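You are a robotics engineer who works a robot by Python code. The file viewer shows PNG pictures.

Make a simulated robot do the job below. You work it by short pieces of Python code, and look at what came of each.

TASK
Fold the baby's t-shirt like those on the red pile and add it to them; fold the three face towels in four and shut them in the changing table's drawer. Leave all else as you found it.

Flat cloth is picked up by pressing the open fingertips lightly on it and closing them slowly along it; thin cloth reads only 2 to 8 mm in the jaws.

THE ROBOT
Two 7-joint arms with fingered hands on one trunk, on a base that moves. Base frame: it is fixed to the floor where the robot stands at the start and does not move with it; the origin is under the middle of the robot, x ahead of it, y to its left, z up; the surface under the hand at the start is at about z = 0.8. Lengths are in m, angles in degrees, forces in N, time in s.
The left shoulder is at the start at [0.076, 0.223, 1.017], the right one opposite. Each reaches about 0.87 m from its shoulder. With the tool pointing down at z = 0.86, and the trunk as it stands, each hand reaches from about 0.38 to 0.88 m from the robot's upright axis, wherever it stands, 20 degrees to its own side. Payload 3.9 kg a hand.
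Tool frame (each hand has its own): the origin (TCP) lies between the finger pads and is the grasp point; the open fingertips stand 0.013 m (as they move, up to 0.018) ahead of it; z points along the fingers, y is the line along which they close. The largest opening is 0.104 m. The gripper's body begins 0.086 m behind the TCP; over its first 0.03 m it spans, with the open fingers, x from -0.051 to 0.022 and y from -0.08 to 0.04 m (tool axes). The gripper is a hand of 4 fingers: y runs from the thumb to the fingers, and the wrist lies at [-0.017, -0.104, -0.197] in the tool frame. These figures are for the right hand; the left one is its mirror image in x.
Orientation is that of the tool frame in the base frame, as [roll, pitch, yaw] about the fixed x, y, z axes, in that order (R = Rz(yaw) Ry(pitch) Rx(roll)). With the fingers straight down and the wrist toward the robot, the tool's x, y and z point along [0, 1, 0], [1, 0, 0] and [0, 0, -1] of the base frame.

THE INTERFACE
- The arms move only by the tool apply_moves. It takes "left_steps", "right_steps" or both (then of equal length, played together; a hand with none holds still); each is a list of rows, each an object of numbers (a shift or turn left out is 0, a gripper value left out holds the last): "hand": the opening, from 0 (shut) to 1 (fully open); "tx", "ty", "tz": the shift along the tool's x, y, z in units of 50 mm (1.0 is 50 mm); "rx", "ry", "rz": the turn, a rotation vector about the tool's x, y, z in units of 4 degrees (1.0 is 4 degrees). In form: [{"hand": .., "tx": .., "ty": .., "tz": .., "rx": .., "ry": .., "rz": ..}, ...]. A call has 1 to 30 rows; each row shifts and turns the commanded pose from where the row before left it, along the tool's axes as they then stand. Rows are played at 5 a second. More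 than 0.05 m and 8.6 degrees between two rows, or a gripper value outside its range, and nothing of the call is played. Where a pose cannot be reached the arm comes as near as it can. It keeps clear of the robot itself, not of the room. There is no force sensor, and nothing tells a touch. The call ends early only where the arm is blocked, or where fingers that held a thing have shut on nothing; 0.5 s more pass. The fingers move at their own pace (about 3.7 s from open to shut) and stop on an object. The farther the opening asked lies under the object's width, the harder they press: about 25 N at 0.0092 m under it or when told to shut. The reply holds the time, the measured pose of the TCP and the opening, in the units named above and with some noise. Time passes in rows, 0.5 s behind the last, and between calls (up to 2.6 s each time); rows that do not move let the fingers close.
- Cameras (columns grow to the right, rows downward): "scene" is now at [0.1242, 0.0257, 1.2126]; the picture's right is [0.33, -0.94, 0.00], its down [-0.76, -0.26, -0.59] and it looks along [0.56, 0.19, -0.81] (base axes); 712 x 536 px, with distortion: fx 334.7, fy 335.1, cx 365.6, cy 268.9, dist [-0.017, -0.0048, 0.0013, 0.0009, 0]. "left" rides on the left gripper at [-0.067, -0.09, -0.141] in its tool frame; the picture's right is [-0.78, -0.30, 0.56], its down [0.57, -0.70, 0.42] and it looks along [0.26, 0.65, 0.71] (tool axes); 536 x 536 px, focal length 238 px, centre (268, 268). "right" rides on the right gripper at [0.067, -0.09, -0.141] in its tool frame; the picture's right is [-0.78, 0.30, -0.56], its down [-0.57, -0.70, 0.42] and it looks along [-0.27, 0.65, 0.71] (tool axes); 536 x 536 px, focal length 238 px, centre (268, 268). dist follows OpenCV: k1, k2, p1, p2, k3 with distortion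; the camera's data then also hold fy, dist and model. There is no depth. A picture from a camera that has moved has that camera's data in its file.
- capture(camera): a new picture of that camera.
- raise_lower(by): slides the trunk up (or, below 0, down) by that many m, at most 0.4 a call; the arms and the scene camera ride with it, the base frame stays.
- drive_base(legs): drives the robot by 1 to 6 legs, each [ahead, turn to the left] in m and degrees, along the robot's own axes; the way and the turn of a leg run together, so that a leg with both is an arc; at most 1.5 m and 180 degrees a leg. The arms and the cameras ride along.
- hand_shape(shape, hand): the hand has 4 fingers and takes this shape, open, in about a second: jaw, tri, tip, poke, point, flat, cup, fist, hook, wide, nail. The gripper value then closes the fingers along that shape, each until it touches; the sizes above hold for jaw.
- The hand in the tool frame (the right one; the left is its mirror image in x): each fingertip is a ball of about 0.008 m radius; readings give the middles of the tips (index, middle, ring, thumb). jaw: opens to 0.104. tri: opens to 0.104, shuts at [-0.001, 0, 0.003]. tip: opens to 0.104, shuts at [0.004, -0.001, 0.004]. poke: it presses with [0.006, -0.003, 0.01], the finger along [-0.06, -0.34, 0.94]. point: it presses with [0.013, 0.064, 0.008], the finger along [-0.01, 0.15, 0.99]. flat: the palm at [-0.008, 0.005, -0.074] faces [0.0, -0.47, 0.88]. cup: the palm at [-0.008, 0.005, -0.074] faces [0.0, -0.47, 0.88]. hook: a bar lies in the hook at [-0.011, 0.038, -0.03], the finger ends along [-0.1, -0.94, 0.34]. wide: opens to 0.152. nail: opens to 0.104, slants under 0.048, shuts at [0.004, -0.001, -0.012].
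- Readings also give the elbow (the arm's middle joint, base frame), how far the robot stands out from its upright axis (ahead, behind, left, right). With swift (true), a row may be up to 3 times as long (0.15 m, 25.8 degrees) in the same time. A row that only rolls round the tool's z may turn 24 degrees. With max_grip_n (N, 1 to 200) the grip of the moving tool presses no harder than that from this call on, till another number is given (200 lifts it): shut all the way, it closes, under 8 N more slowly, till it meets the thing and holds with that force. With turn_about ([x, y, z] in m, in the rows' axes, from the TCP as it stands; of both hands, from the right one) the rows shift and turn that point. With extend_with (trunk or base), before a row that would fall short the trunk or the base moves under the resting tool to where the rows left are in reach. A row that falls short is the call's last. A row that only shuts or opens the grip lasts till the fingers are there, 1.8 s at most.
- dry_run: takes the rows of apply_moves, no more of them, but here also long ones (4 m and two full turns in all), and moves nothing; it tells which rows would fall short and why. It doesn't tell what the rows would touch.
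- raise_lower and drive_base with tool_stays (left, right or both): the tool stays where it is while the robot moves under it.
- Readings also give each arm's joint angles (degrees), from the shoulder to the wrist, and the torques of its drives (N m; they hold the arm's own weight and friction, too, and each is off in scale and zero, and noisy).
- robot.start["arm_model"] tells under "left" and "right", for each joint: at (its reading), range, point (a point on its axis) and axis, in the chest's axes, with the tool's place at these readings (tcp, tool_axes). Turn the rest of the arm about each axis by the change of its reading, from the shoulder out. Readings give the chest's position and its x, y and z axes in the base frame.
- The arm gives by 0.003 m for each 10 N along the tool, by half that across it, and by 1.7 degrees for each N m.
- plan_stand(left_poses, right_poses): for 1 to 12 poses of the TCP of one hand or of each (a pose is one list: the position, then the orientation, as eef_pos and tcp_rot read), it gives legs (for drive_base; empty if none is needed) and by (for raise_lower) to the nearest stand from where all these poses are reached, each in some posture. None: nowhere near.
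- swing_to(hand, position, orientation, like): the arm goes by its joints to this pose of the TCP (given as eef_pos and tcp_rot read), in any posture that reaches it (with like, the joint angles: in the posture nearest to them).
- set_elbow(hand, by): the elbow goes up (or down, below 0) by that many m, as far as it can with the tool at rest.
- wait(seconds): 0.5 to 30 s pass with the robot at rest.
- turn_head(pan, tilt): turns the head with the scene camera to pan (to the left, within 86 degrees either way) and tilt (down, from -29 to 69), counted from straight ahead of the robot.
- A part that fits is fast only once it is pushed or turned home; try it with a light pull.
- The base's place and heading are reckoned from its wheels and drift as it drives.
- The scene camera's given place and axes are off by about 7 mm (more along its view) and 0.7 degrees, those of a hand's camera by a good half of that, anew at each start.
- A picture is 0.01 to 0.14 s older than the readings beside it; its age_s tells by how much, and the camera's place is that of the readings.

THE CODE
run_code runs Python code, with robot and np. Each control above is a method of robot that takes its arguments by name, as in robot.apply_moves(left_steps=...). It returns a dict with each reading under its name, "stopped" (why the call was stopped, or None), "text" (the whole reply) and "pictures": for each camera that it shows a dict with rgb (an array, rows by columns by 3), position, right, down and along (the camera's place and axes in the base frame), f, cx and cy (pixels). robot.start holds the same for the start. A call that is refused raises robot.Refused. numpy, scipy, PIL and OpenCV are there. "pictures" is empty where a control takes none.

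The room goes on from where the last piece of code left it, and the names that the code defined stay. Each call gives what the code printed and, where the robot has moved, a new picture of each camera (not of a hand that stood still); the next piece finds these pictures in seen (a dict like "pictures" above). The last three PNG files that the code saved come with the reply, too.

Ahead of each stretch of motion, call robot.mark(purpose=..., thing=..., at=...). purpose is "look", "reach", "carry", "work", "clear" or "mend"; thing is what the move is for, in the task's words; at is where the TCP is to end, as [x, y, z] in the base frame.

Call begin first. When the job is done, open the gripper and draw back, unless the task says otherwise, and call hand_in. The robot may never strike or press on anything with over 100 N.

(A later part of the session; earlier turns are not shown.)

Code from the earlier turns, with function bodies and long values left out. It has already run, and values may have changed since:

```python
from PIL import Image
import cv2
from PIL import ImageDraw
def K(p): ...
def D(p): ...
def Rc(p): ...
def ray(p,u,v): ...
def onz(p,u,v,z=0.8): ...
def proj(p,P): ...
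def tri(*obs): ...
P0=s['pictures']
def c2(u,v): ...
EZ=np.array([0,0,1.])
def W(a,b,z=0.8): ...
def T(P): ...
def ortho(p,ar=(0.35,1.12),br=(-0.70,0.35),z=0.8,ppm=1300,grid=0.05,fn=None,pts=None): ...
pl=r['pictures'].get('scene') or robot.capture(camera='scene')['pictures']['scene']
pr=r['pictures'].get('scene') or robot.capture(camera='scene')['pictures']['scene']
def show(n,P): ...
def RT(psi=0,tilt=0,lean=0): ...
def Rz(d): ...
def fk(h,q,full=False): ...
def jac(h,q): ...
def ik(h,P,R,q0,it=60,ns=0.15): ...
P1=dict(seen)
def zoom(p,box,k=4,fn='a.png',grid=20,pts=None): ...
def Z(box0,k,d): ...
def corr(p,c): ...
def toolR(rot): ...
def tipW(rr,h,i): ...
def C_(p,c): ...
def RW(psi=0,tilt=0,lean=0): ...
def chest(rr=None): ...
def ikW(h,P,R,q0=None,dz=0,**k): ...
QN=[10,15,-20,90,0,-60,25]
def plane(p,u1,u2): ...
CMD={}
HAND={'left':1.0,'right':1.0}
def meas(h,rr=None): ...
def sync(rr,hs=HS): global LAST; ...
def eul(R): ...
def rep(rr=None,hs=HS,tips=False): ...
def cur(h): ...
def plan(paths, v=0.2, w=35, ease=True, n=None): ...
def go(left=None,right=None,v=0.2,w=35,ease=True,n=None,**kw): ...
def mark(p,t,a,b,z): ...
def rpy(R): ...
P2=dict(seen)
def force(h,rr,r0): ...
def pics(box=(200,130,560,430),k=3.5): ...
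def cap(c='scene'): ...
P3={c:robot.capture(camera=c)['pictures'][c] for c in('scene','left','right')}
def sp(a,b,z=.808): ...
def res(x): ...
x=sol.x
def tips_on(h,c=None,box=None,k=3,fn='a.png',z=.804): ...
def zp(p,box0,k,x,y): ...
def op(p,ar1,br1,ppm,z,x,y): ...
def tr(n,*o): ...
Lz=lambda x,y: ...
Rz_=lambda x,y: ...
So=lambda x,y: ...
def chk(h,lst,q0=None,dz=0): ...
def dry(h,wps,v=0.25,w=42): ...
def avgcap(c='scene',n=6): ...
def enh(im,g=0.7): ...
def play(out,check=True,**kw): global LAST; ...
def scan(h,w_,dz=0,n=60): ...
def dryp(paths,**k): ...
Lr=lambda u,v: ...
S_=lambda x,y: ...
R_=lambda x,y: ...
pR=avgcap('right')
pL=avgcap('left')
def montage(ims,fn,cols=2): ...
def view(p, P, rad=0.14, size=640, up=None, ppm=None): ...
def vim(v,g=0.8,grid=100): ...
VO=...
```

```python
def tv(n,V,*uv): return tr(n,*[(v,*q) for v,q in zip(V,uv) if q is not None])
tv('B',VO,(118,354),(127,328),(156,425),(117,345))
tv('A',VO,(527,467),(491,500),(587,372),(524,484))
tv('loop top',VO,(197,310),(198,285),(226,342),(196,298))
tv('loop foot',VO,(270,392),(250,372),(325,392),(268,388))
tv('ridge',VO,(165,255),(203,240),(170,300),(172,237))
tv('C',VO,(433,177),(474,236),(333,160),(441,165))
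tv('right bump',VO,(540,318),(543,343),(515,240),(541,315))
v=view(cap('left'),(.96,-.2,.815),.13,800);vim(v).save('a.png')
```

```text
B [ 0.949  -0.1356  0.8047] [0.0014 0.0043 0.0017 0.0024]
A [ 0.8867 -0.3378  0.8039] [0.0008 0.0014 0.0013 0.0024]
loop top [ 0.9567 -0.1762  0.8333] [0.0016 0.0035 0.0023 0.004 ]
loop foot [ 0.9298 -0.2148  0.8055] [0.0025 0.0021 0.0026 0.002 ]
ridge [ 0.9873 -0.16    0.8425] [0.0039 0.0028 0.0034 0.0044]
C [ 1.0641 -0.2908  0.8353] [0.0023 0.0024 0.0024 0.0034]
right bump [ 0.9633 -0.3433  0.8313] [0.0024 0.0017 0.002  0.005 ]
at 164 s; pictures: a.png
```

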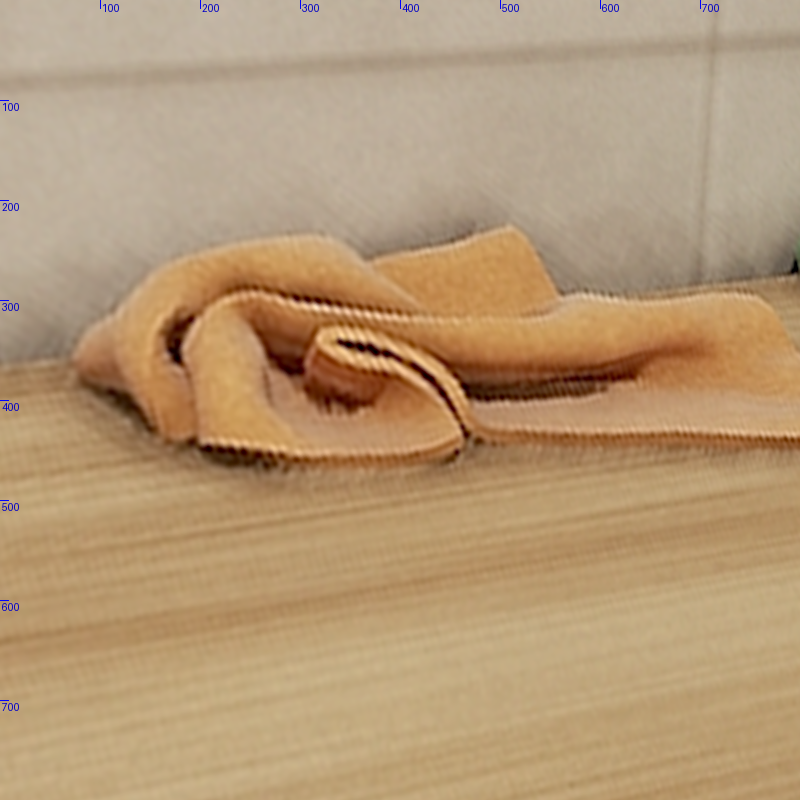

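```python
bs=x[18:21]
def ep0(p_,c):
    q=C_(p_,c);Rb=Rz(np.degrees(bs[2]));q['position']=Rb.T@(q['position']-[bs[0],bs[1],0])
    for k in('right','down','along'): q[k]=Rb.T@q[k]
    return q
s0=ep0(P0['scene'],'scene');s0r=ep0(pr,'scene');s0l=ep0(pl,'scene');s1=C_(P1['scene'],'scene')
VD=[view(q,(.43,-.02,.73),.25,760) for q in(s0,s0r,s1,s0l)]
montage([vim(v,.7) for v in VD],'a.png')
```

```text
at 164 s; pictures: a.png
```

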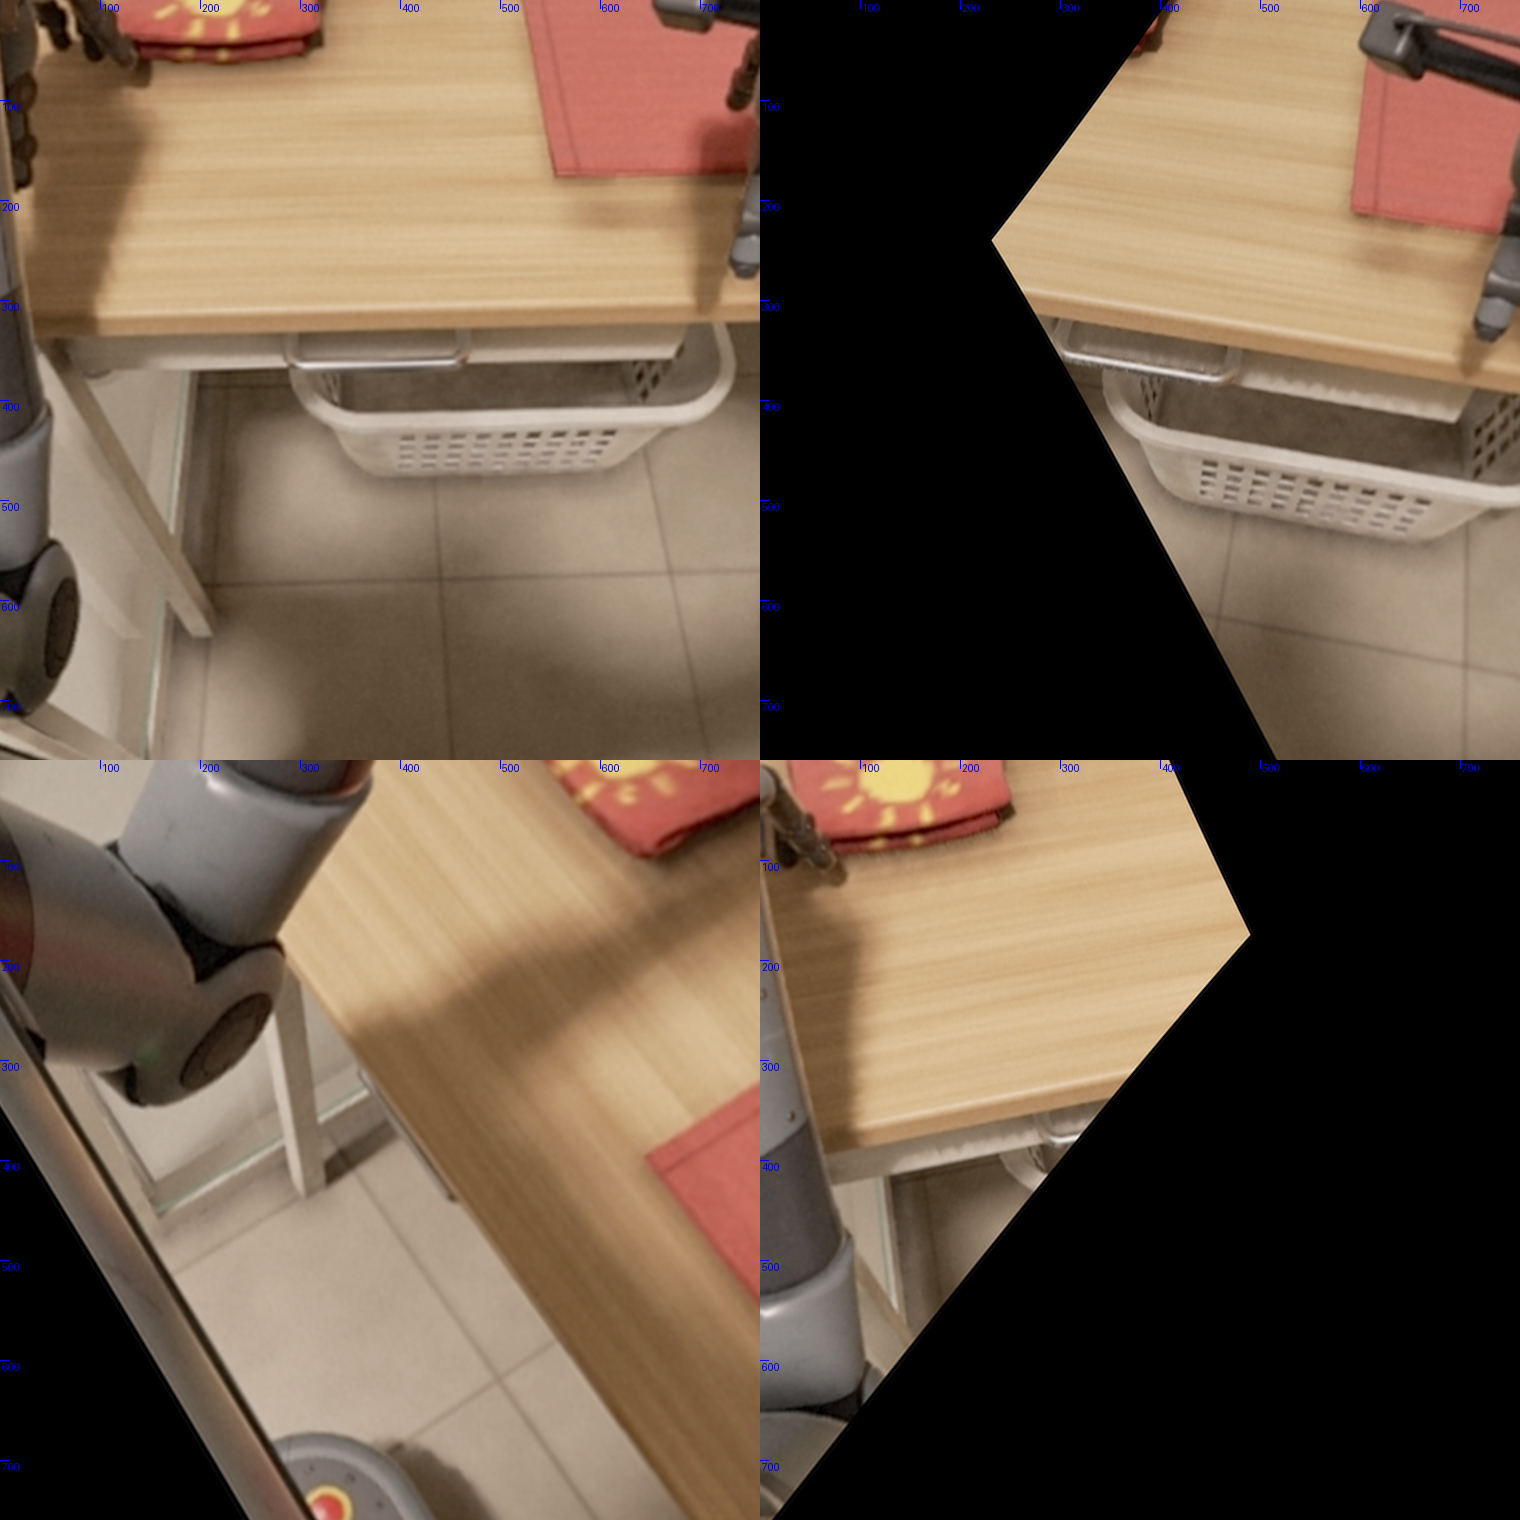

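```python
tv('handle L',VD,(290,363),(303,357),(360,318),(290,380))
tv('handle R',VD,(464,360),(473,378),(455,439),None)
tv('front R low',VD,(677,358),(697,422),None,None)
def ona(p,u,v,a):
    o,d=ray(p,u,v);o=T(o);d=T(d);return (o+d*(a-o[0])/d[0]).round(3)
for a in(.45,.46,.47,.48): print(a,ona(VD[0],677,358,a),ona(VD[0],85,370,a),ona(VD[1],697,422,a))
print(ona(VD[0],400,325,.437),ona(VD[0],400,305,.437))
```

```text
handle L [0.451  0.0372 0.7137] [0.0054 0.0025 0.0064 0.0026]
handle R [ 0.4506 -0.0786  0.7199] [0.0007 0.001  0.0003]
front R low [ 0.4673 -0.2364  0.6885] [0.0008 0.0008]
0.45 [ 0.45  -0.224  0.717] [0.45  0.179 0.719] [ 0.45  -0.229  0.714]
0.46 [ 0.46  -0.231  0.701] [0.46  0.185 0.704] [ 0.46  -0.234  0.698]
0.47 [ 0.47  -0.238  0.686] [0.47  0.191 0.688] [ 0.47  -0.238  0.683]
0.48 [ 0.48  -0.245  0.67 ] [0.48  0.197 0.673] [ 0.48  -0.242  0.668]
[ 0.437 -0.032  0.782] [ 0.437 -0.032  0.803]
at 164 s; pictures: none, as the robot has not moved
```

```python
mark('reach',"face towel (orange)",.80,-.15,.90)
r=go(left=[(.70,-.06,.97,0,15,0),(.79,-.14,1.05,0,10,0)],right=[(.68,-.48,1.04,25,4,0,.55),(.79,-.36,1.05,0,8,0,.5)],v=.2)
r=robot.hand_shape(shape='jaw',hand='left');LAST=r;HAND['left']=1.0
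r=robot.raise_lower(by=-0.15);sync(r);rep()
pL=avgcap('left',3);pR=avgcap('right',3)
VO2=[view(pL,(.96,-.17,.815),.09,640),view(pR,(.96,-.17,.815),.09,640),view(pL,(.92,-.30,.81),.09,640),view(pR,(.92,-.30,.81),.09,640)]
montage([vim(v) for v in VO2],'a.png')
```

```text
l t170.0 [ 0.7906 -0.1397  0.9006] [ 0.1 10.3 -0.1] err [0. 0. 0.] w 0.0936 q [ 32  37 -43 101  11 -68  57] tau [17.46, 2.37, 10.09, 4.74, -1.15, 0.39, 0.07] elb [0.38 0.09 1.02]
r t170.0 [ 0.7906 -0.3604  0.9003] [ 0.1  8.1 -0.3] err [0. 0. 0.] w 0.0528 q [ 40  35 -51  98  14 -70  62] tau [19.88, 1.54, 11.52, 5.06, -1.85, 0.38, 0.21] elb [ 0.41 -0.62  1.03]
at 173 s; pictures: scene, right, left, a.png
```

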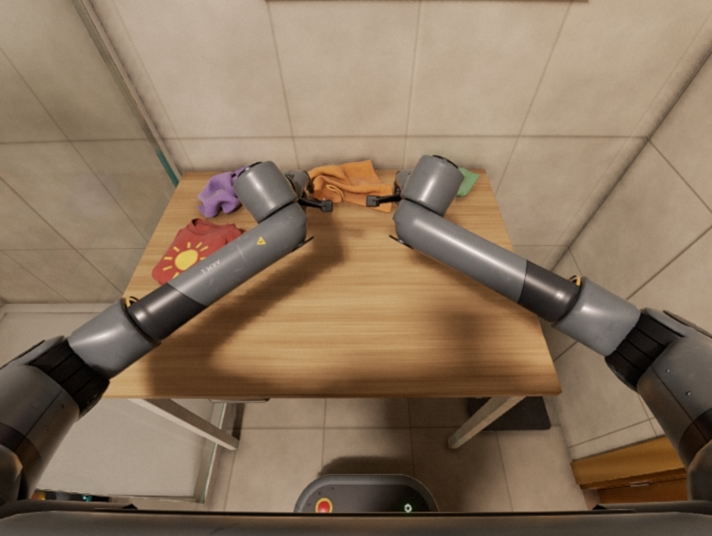

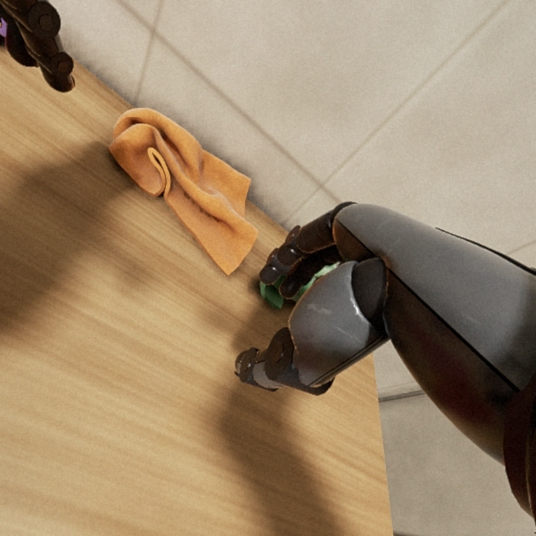

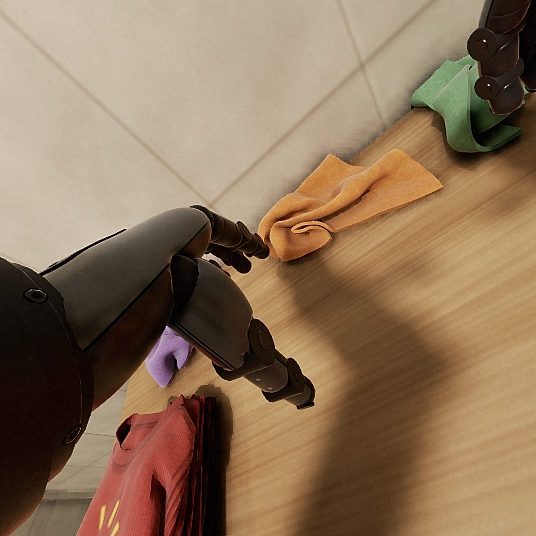

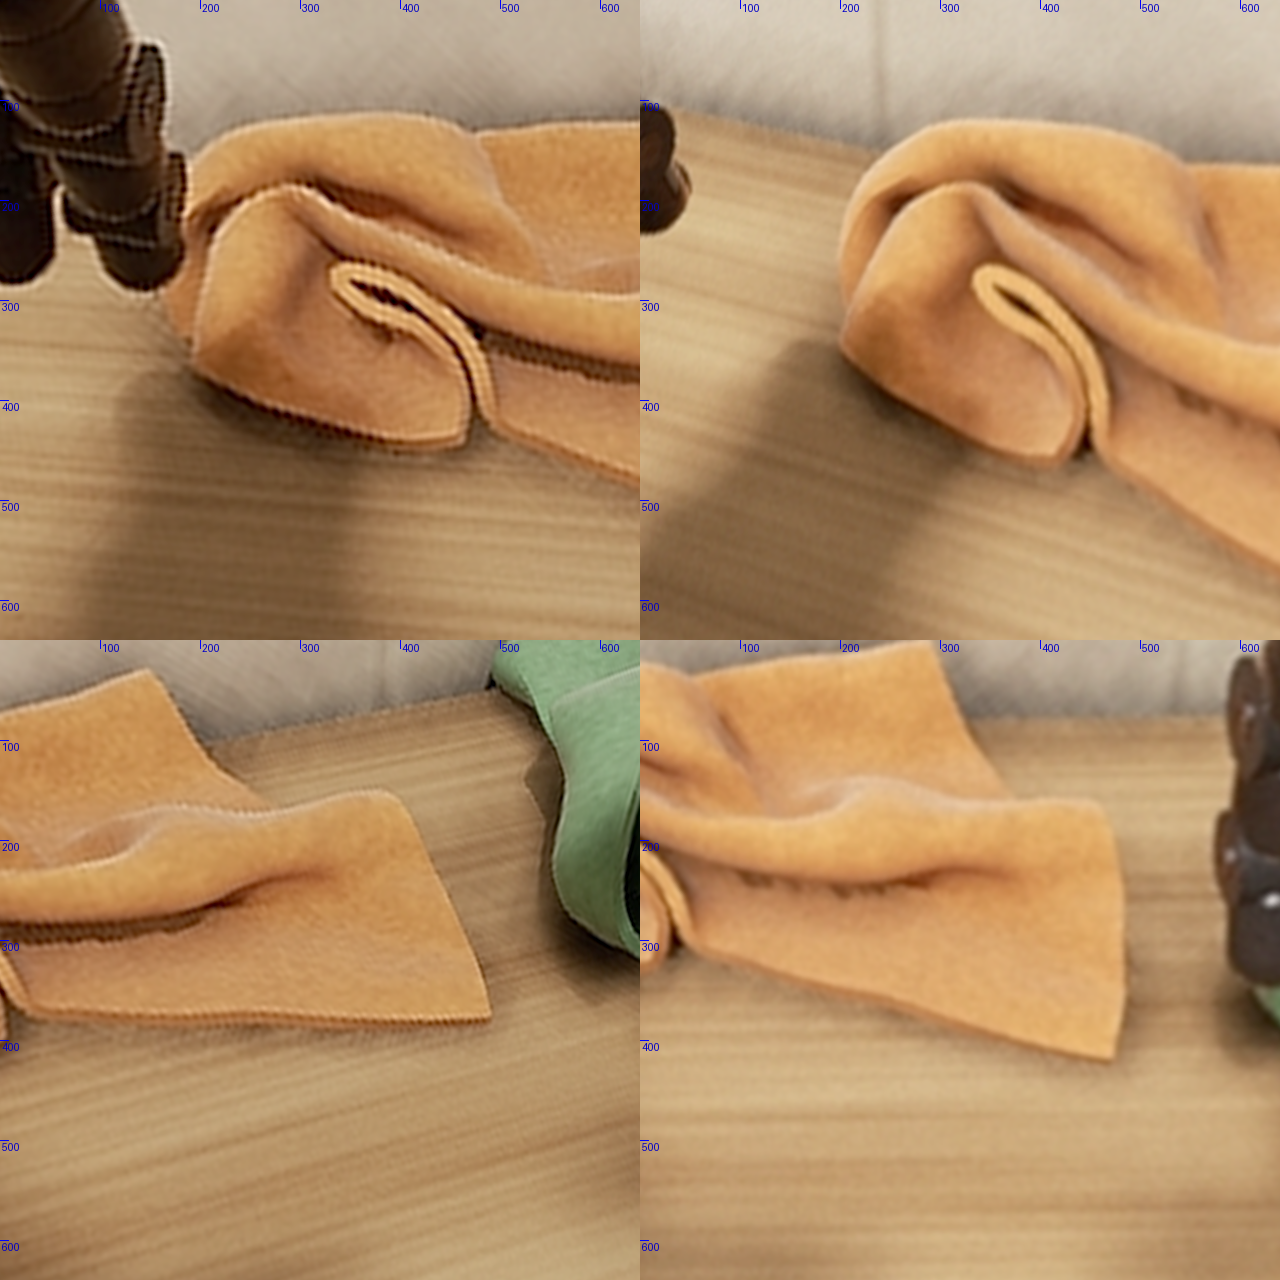

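```python
mark('reach',"face towel (orange)",.911,-.317,.811)
r=go(right=[(.89,-.322,.87,14,4,0,.46),(.911,-.317,.835,18,3,0,.46)],v=.15)
r=go(right=[(.911,-.317,.811)],v=.05);rep(hs=['right'],tips=True)
tips_on('right',fn='a.png',z=.802)
r=go(right=[(.911,-.317,.8105,18,3,0,0)],n=9,ease=False,max_grip_n=15);rep(hs=['right'],tips=True)
vim(view(cap('left'),(.92,-.30,.81),.08,640)).save('b.png')
```

```text
r t178.1 [ 0.9105 -0.3171  0.8147] [17.8  3.1  0.1] err [-0.5 -0.1  3.7] w 0.0477 q [ 62  11 -56  35  44 -38  23] tau [21.5, 1.26, 4.53, 3.11, -0.52, -0.08, 0.1] elb [ 0.48 -0.47  1.09]
   tips [[0.01, 0.0332, 0.0039], [-0.0108, 0.0318, 0.0045], [-0.0315, 0.0321, 0.0013], [-0.0002, -0.0319, 0.0031]]
r t182.3 [ 0.9118 -0.3154  0.8136] [17.9  3.4  0.1] err [0.8 1.6 3.1] w 0.015 q [ 62  10 -56  35  44 -38  23] tau [20.77, 2.06, 4.67, 2.66, -0.6, -0.35, 0.08] elb [ 0.48 -0.47  1.08]
   tips [[0.0079, 0.0139, 0.0033], [-0.0108, 0.0146, 0.0021], [-0.031, 0.0127, -0.0003], [0.0011, -0.0052, -0.0017]]
at 183 s; pictures: scene, right, a.png, b.png
```

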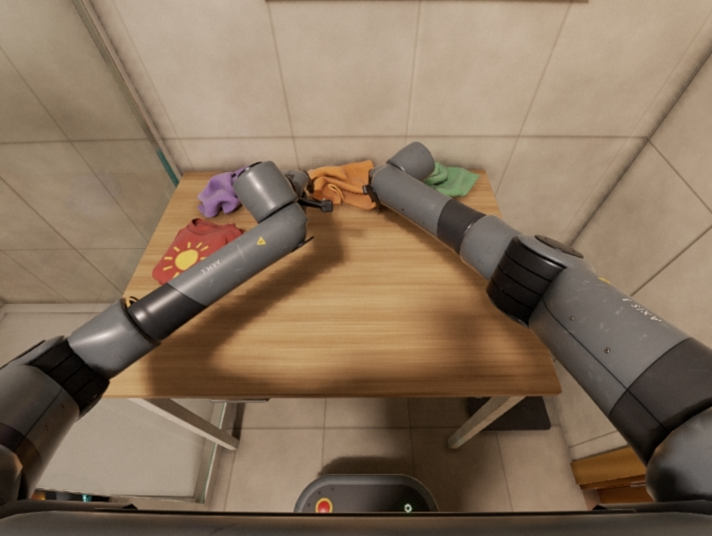

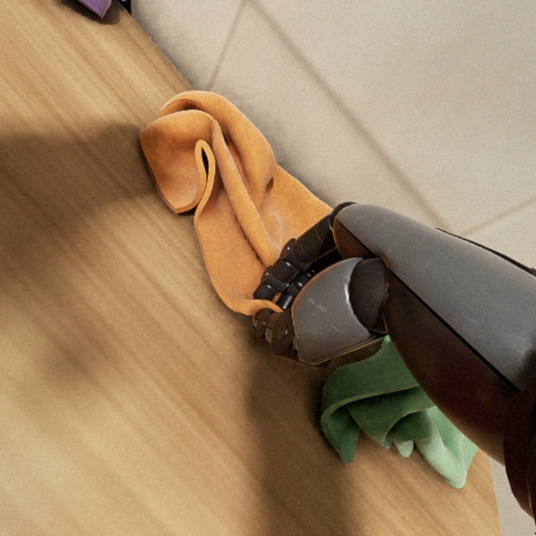

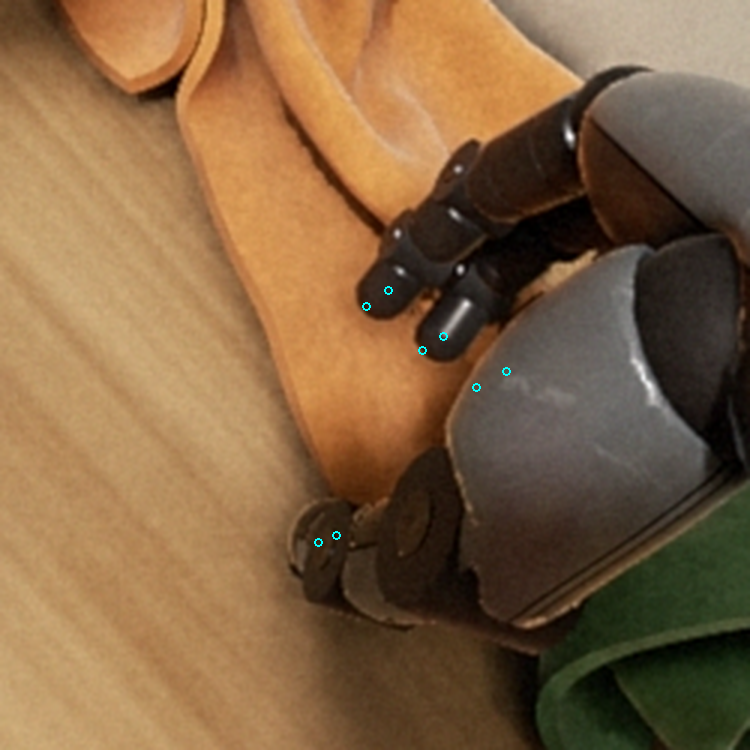

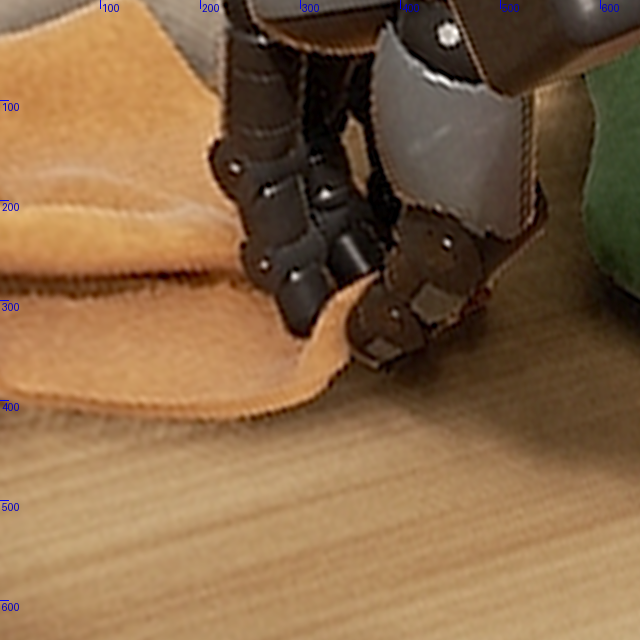

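```python
mark('work',"face towel (orange)",.70,-.43,.845)
r=go(right=[(.911,-.317,.818,18,3,0,0)],n=3,ease=False);rep(hs=['right'],tips=True)
r=go(right=[(.885,-.335,.84,18,5,0),(.79,-.39,.85,20,8,0),(.70,-.43,.845,20,10,0)],v=.12);rep(hs=['right'],tips=True)
pL=avgcap('left',3);pR=avgcap('right',3);p=avgcap('scene',3)
V=[view(q,(.85,-.27,.815),.2,640) for q in(pL,pR,p)]
montage([vim(v) for v in V],'a.png')
```

```text
r t185.1 [ 0.9101 -0.3164  0.8163] [17.8  2.9  0.2] err [-0.9  0.6 -1.7] w 0.012 q [ 61  11 -56  37  44 -39  24] tau [27.74, 2.71, 6.64, 3.64, -1.16, 0.43, 0.11] elb [ 0.48 -0.48  1.08]
   tips [[0.0076, 0.0132, 0.0033], [-0.0111, 0.0137, 0.0036], [-0.0299, 0.0099, 0.0009], [0.0012, -0.0038, -0.0008]]
r t188.6 [ 0.699  -0.4302  0.8445] [19.6  9.5  0.1] err [-1.  -0.2 -0.5] w 0.0117 q [ 18  54 -46 115  19 -48  45] tau [14.46, 4.05, 11.3, 5.54, -1.41, 0.35, 0.1] elb [ 0.3  -0.71  1.04]
   tips [[0.0074, 0.0145, 0.0039], [-0.0111, 0.0137, 0.0036], [-0.0299, 0.0099, 0.0009], [0.0012, -0.0038, -0.0008]]
at 193 s; pictures: scene, right, a.png
```

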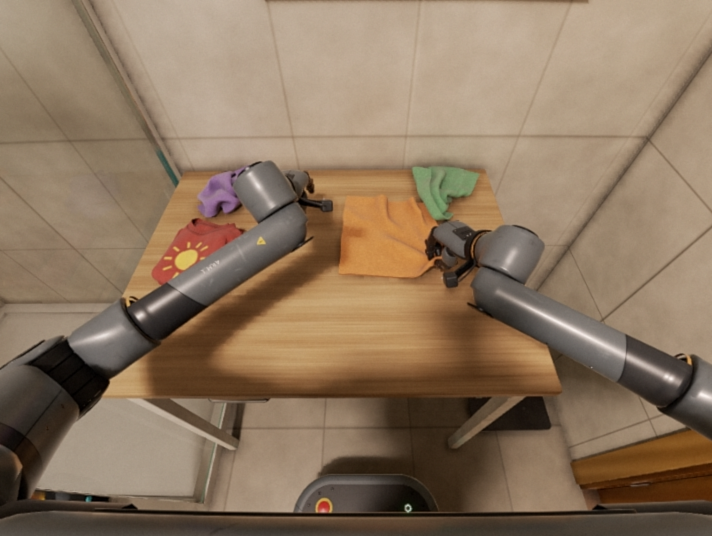

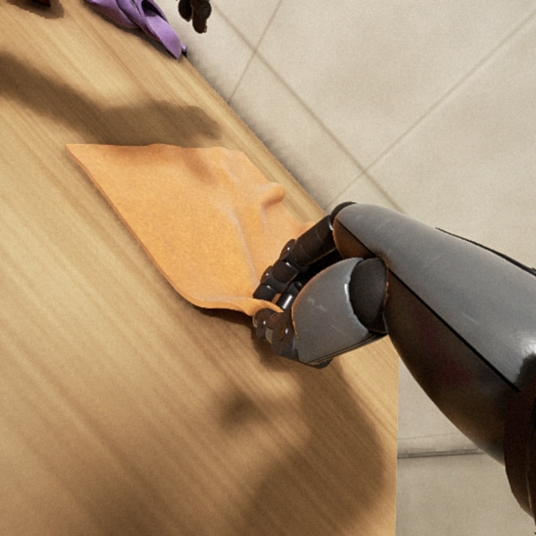

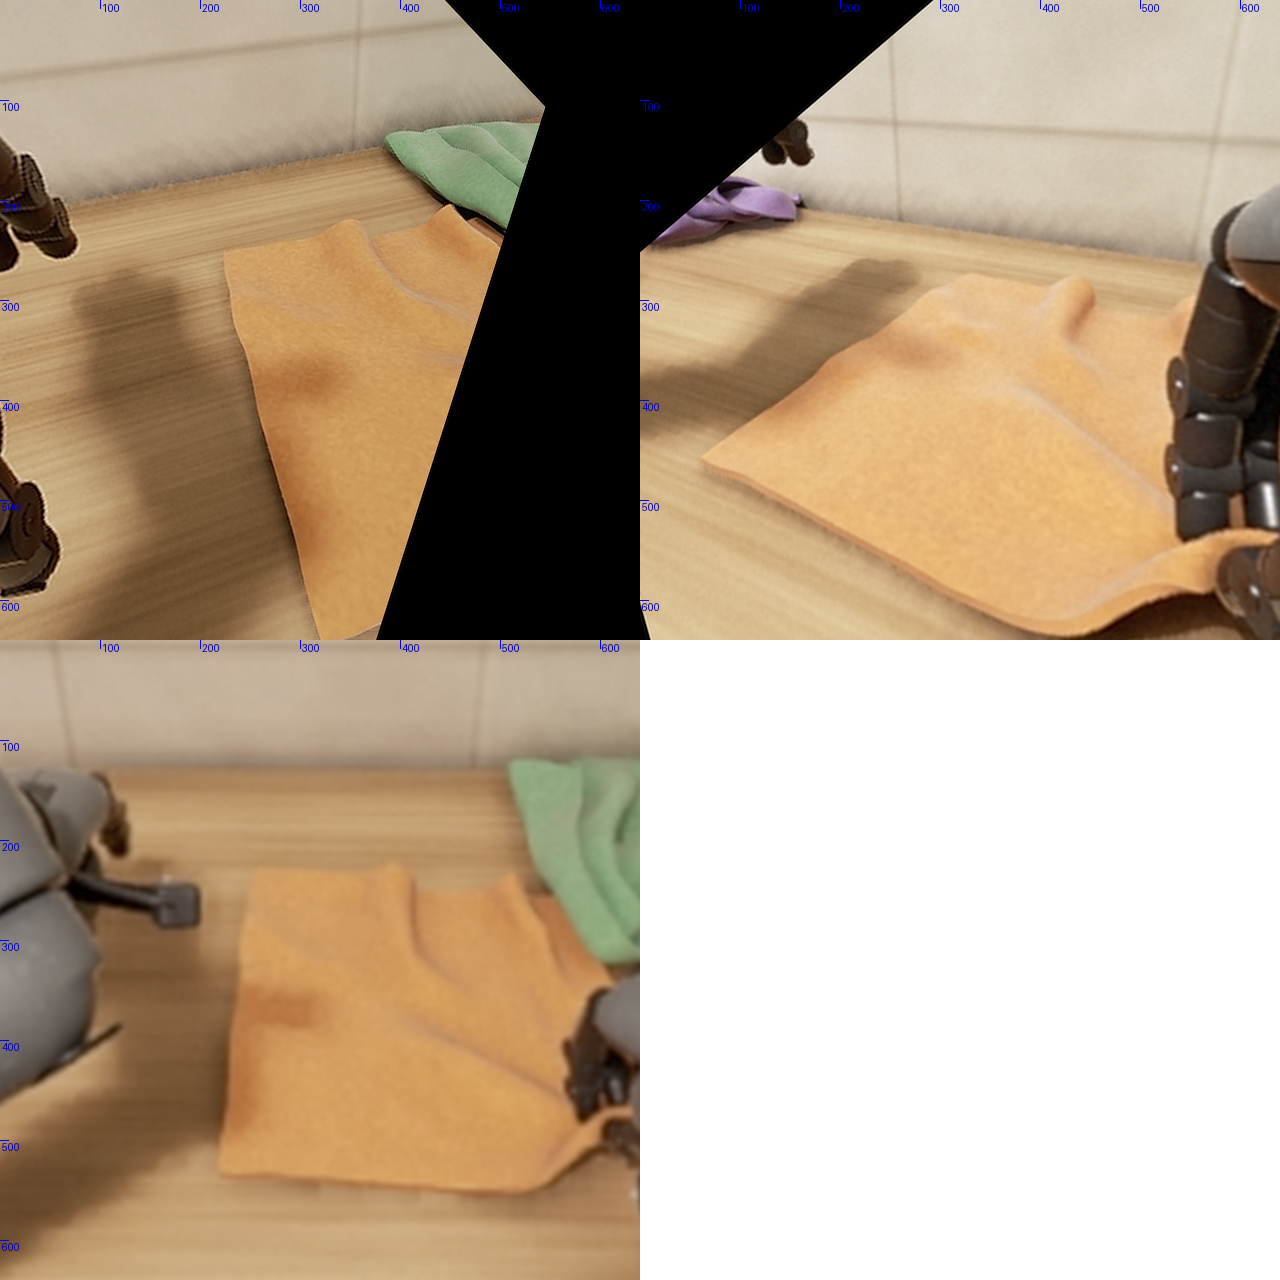

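```python
def top(p=None,ar=(.43,1.08),br=(-.63,.0),z=.803,fn='a.png',ppm=1700,pts=None):
    p=p or avgcap('scene',3);im=enh(ortho(p,ar=ar,br=br,z=z,ppm=ppm,grid=.05,pts=pts),.85);im.save(fn);return p
p=top(p,ar=(.6,1.08),br=(-.62,-.1),ppm=2000)
vim(view(pR,(.70,-.43,.845),.06,640)).save('b.png')
```

```text
at 193 s; pictures: a.png, b.png
```

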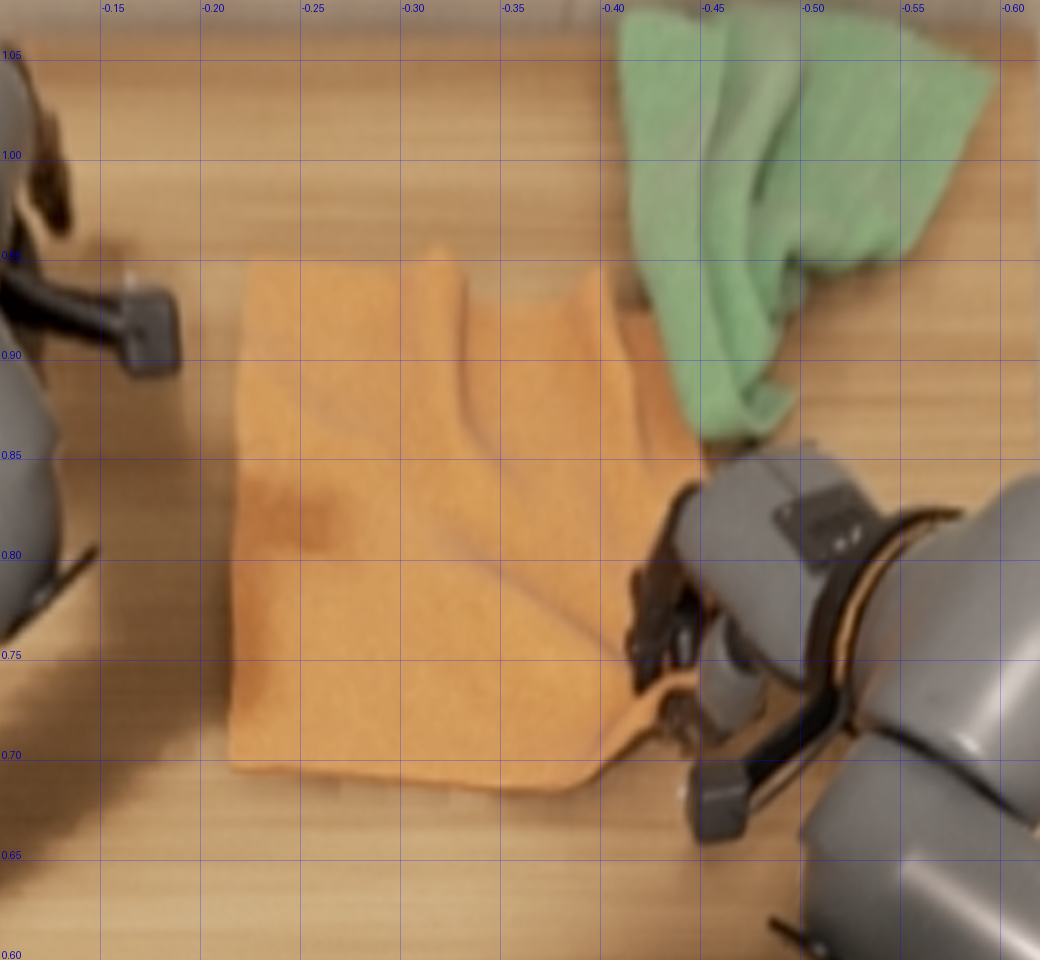

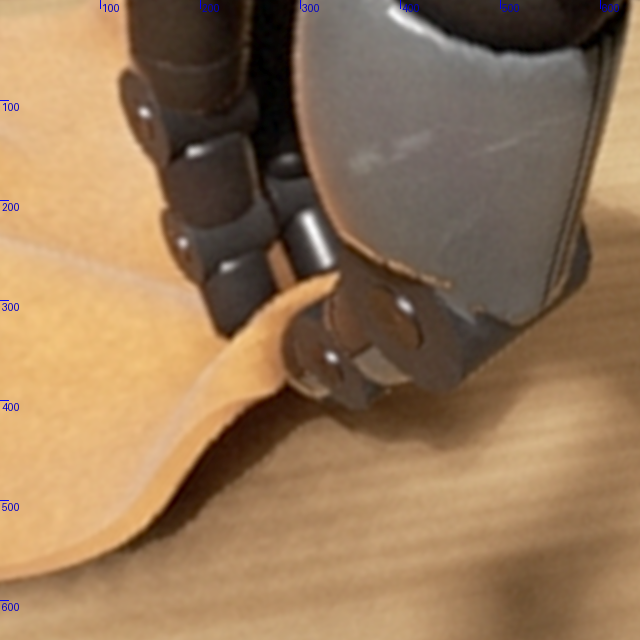

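```python
mark('reach',"face towel (orange)",.721,-.235,.812)
r=go(left=[(.74,-.205,.875,-12,5,0,.55),(.721,-.235,.84,-18,3,0,.46)],v=.15)
r=go(left=[(.721,-.235,.8135)],v=.05);rep(hs=['left'],tips=True)
tips_on('left',fn='a.png',z=.802)
r=go(left=[(.721,-.235,.8128,-18,3,0,0)],n=9,ease=False,max_grip_n=15);rep(hs=['left'],tips=True)
vim(view(cap('right'),(.72,-.235,.81),.08,640)).save('b.png')
```

```text
l t198.1 [ 0.7202 -0.2355  0.8162] [-17.8   2.9  -0.3] err [-0.8 -0.5  2.7] w 0.048 q [ 30  32 -54 100  15 -61  48] tau [14.23, 0.96, 7.58, 4.85, -0.52, 0.11, 0.06] elb [0.38 0.07 1.  ]
   tips [[-0.0105, 0.0314, 0.0041], [0.0111, 0.0316, 0.0039], [0.0315, 0.0322, 0.0011], [0.0008, -0.0327, 0.0032]]
l t200.3 [ 0.7205 -0.2357  0.8142] [-17.8   3.   -0.3] err [-0.5 -0.7  1.4] w 0.0138 q [ 30  32 -54 100  14 -61  48] tau [13.9, 1.32, 7.79, 4.5, -0.59, 0.04, 0.05] elb [0.38 0.07 1.  ]
   tips [[-0.0082, 0.0137, 0.0032], [0.011, 0.0144, 0.0023], [0.0294, 0.0115, 0.001], [-0.0004, -0.0071, -0.0008]]
at 200 s; pictures: scene, left, a.png, b.png
```

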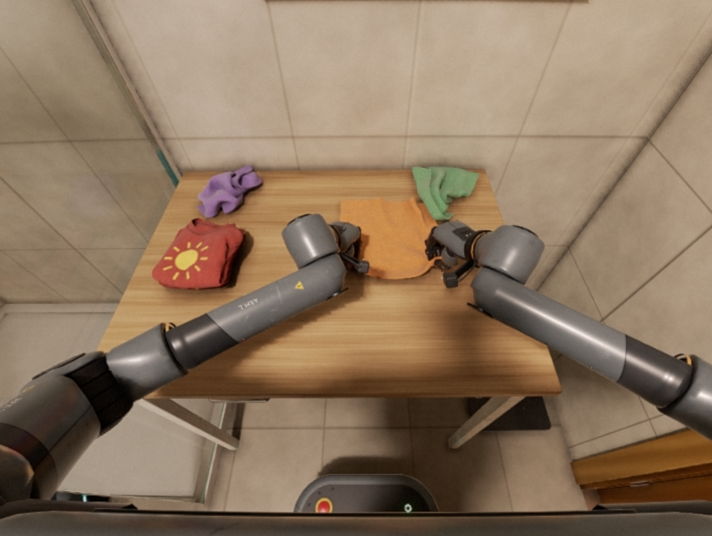

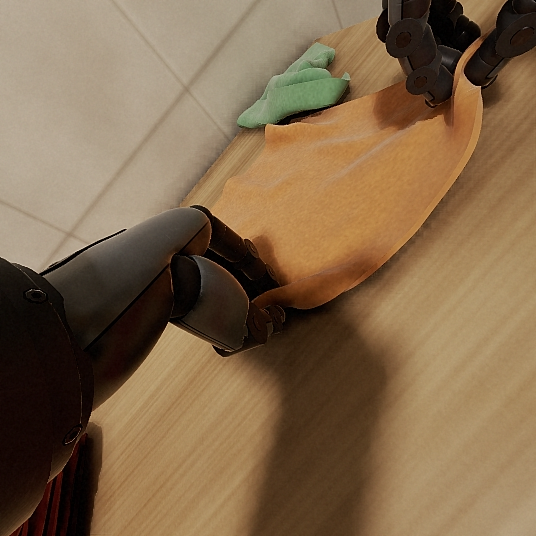

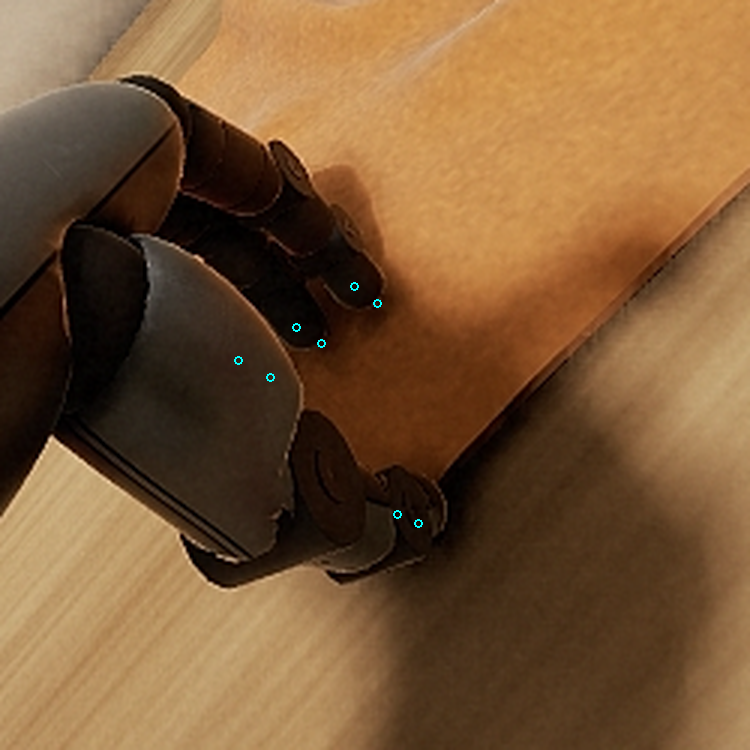

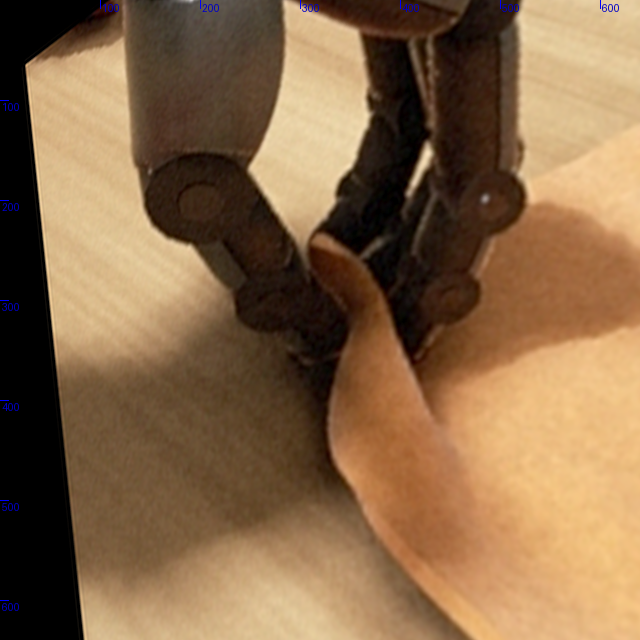

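```python
mark('work',"face towel (orange)",.75,-.217,1.065)
def both(pth,bc,half,yaw=12,**k):
    # pth rows: (a,z,tilt[,hand])
    return go(left=[(q[0],bc+half,q[1],-yaw,q[2],0,q[3] if len(q)>3 else None) for q in pth],right=[(q[0],bc-half,q[1],yaw,q[2],0,q[3] if len(q)>3 else None) for q in pth],**k)
r=both([(.68,.87,12),(.69,.97,12),(.75,1.065,10)],-.32,.103,v=.13);rep()
pL=avgcap('left',2);pR=avgcap('right',2);p=avgcap('scene',2)
V=[view(q,(.75,-.32,.95),.19,640) for q in(pL,pR,p)]
montage([vim(v) for v in V],'a.png')
```

```text
l t203.3 [ 0.75   -0.217   1.0649] [-12.  10.   0.] err [-0.   0.  -0.1] w 0.0099 q [ 45  34 -36 115  26 -88  47] tau [19.2, 2.26, 10.4, 3.05, -1.1, 0.4, 0.09] elb [0.44 0.07 1.06]
r t203.3 [ 0.7504 -0.4233  1.0641] [12.  10.   0.3] err [ 0.4 -0.3 -0.9] w 0.0117 q [ 40  54 -32 120  40 -77  45] tau [17.79, 4.4, 13.09, 3.38, -1.84, 0.42, 0.17] elb [ 0.39 -0.7   1.1 ]
at 207 s; pictures: scene, right, left, a.png
```

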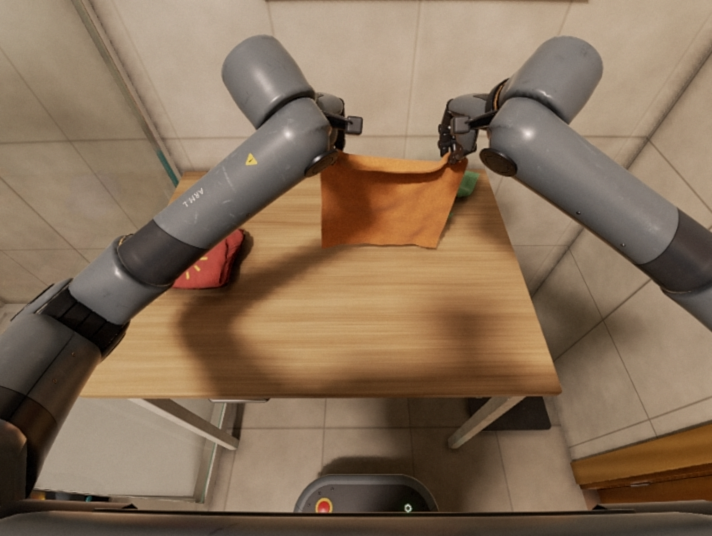

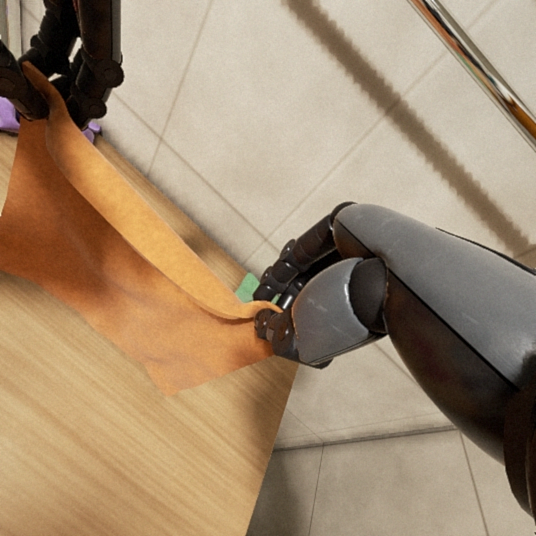

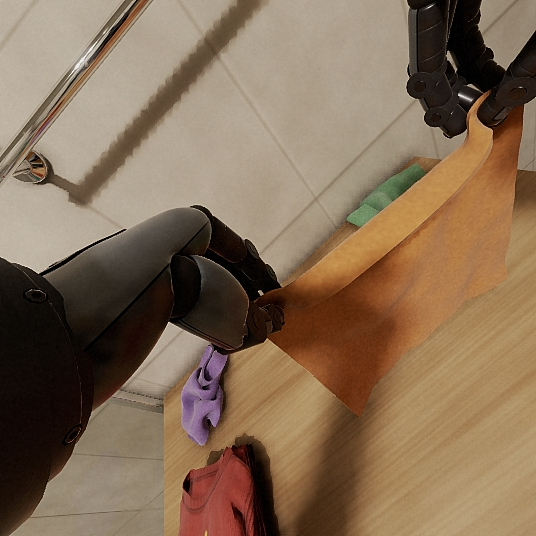

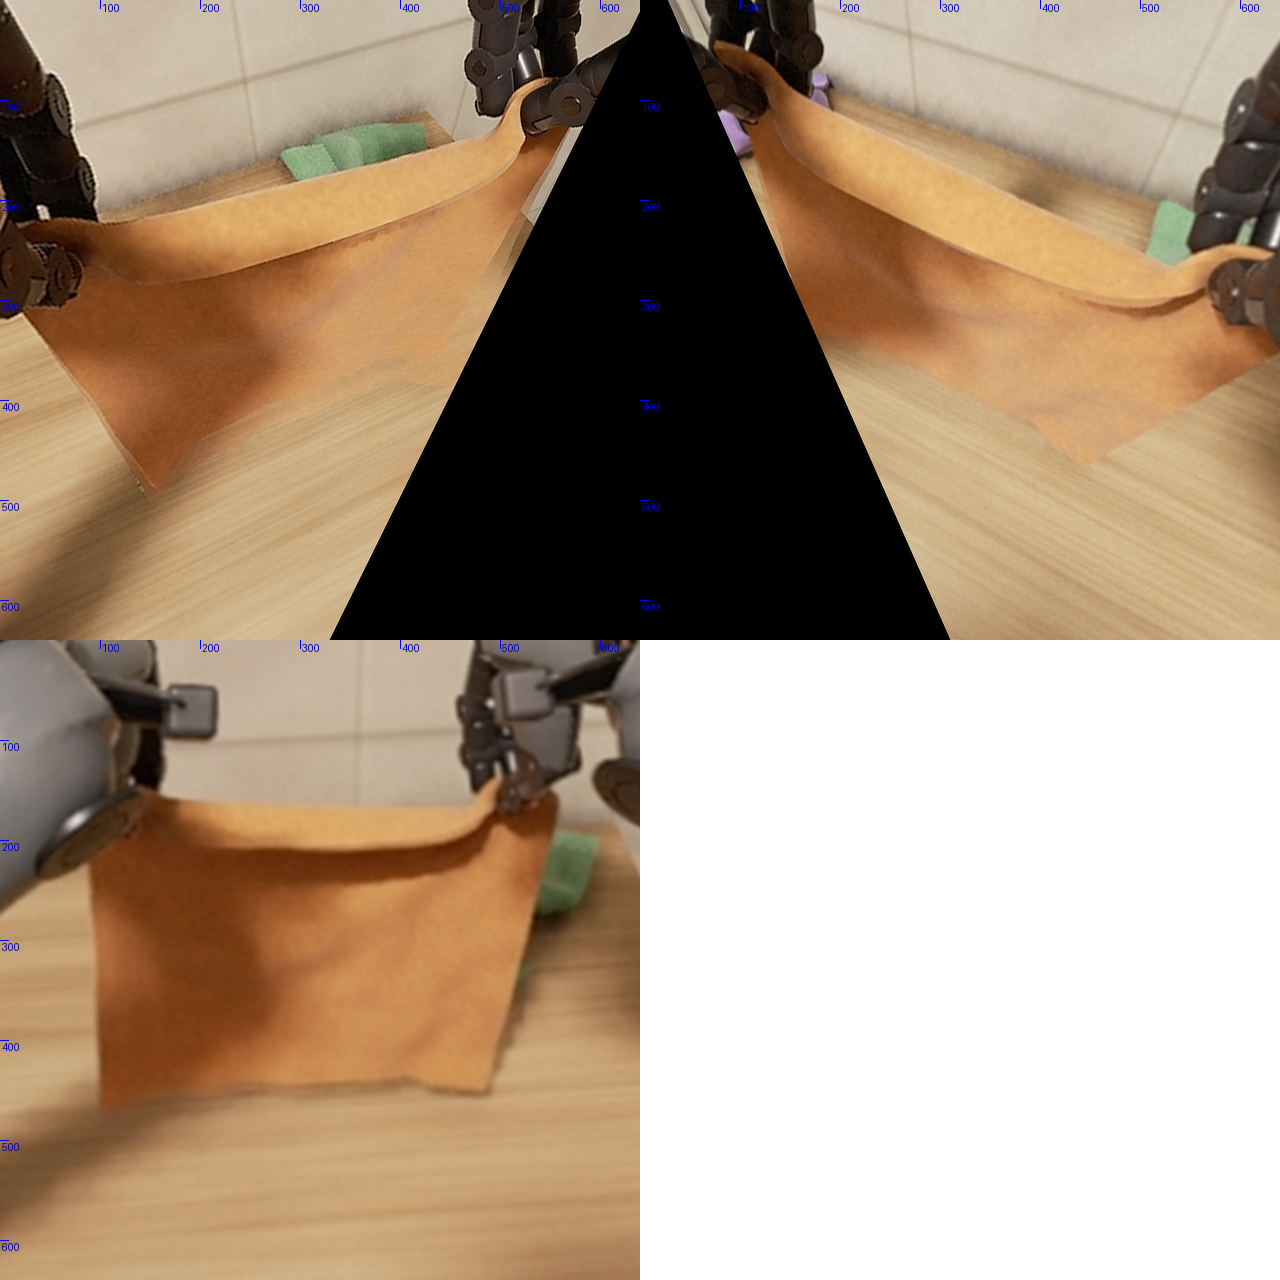

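```python
mark('work',"face towel (orange)",.60,-.217,.915)
r=both([(.715,1.03,12),(.655,.972,12),(.60,.915,8)],-.32,.103,v=.11);rep()
pL=cap('left');pR=cap('right');p=avgcap('scene',2)
top(p,ar=(.5,.9),br=(-.58,-.08),ppm=2000)
V=[view(q,(.68,-.32,.85),.19,640) for q in(pL,pR)]
montage([vim(v) for v in V],'b.png')
```

```text
l t210.0 [ 0.5993 -0.217   0.9147] [-12.    7.7  -0.3] err [-0.7 -0.  -0.3] w 0.0099 q [ 17  40 -52 134   1 -82  58] tau [11.05, 0.84, 8.19, 6.06, -1.09, 0.15, -0.02] elb [0.31 0.11 0.99]
r t210.0 [ 0.5995 -0.4227  0.9138] [12.   7.9  0.2] err [-0.5  0.3 -1.2] w 0.0117 q [  7  60 -40 140  12 -67  57] tau [8.37, 4.2, 9.4, 6.09, -1.85, 0.24, 0.17] elb [ 0.26 -0.74  1.05]
at 210 s; pictures: scene, right, left, a.png, b.png
```

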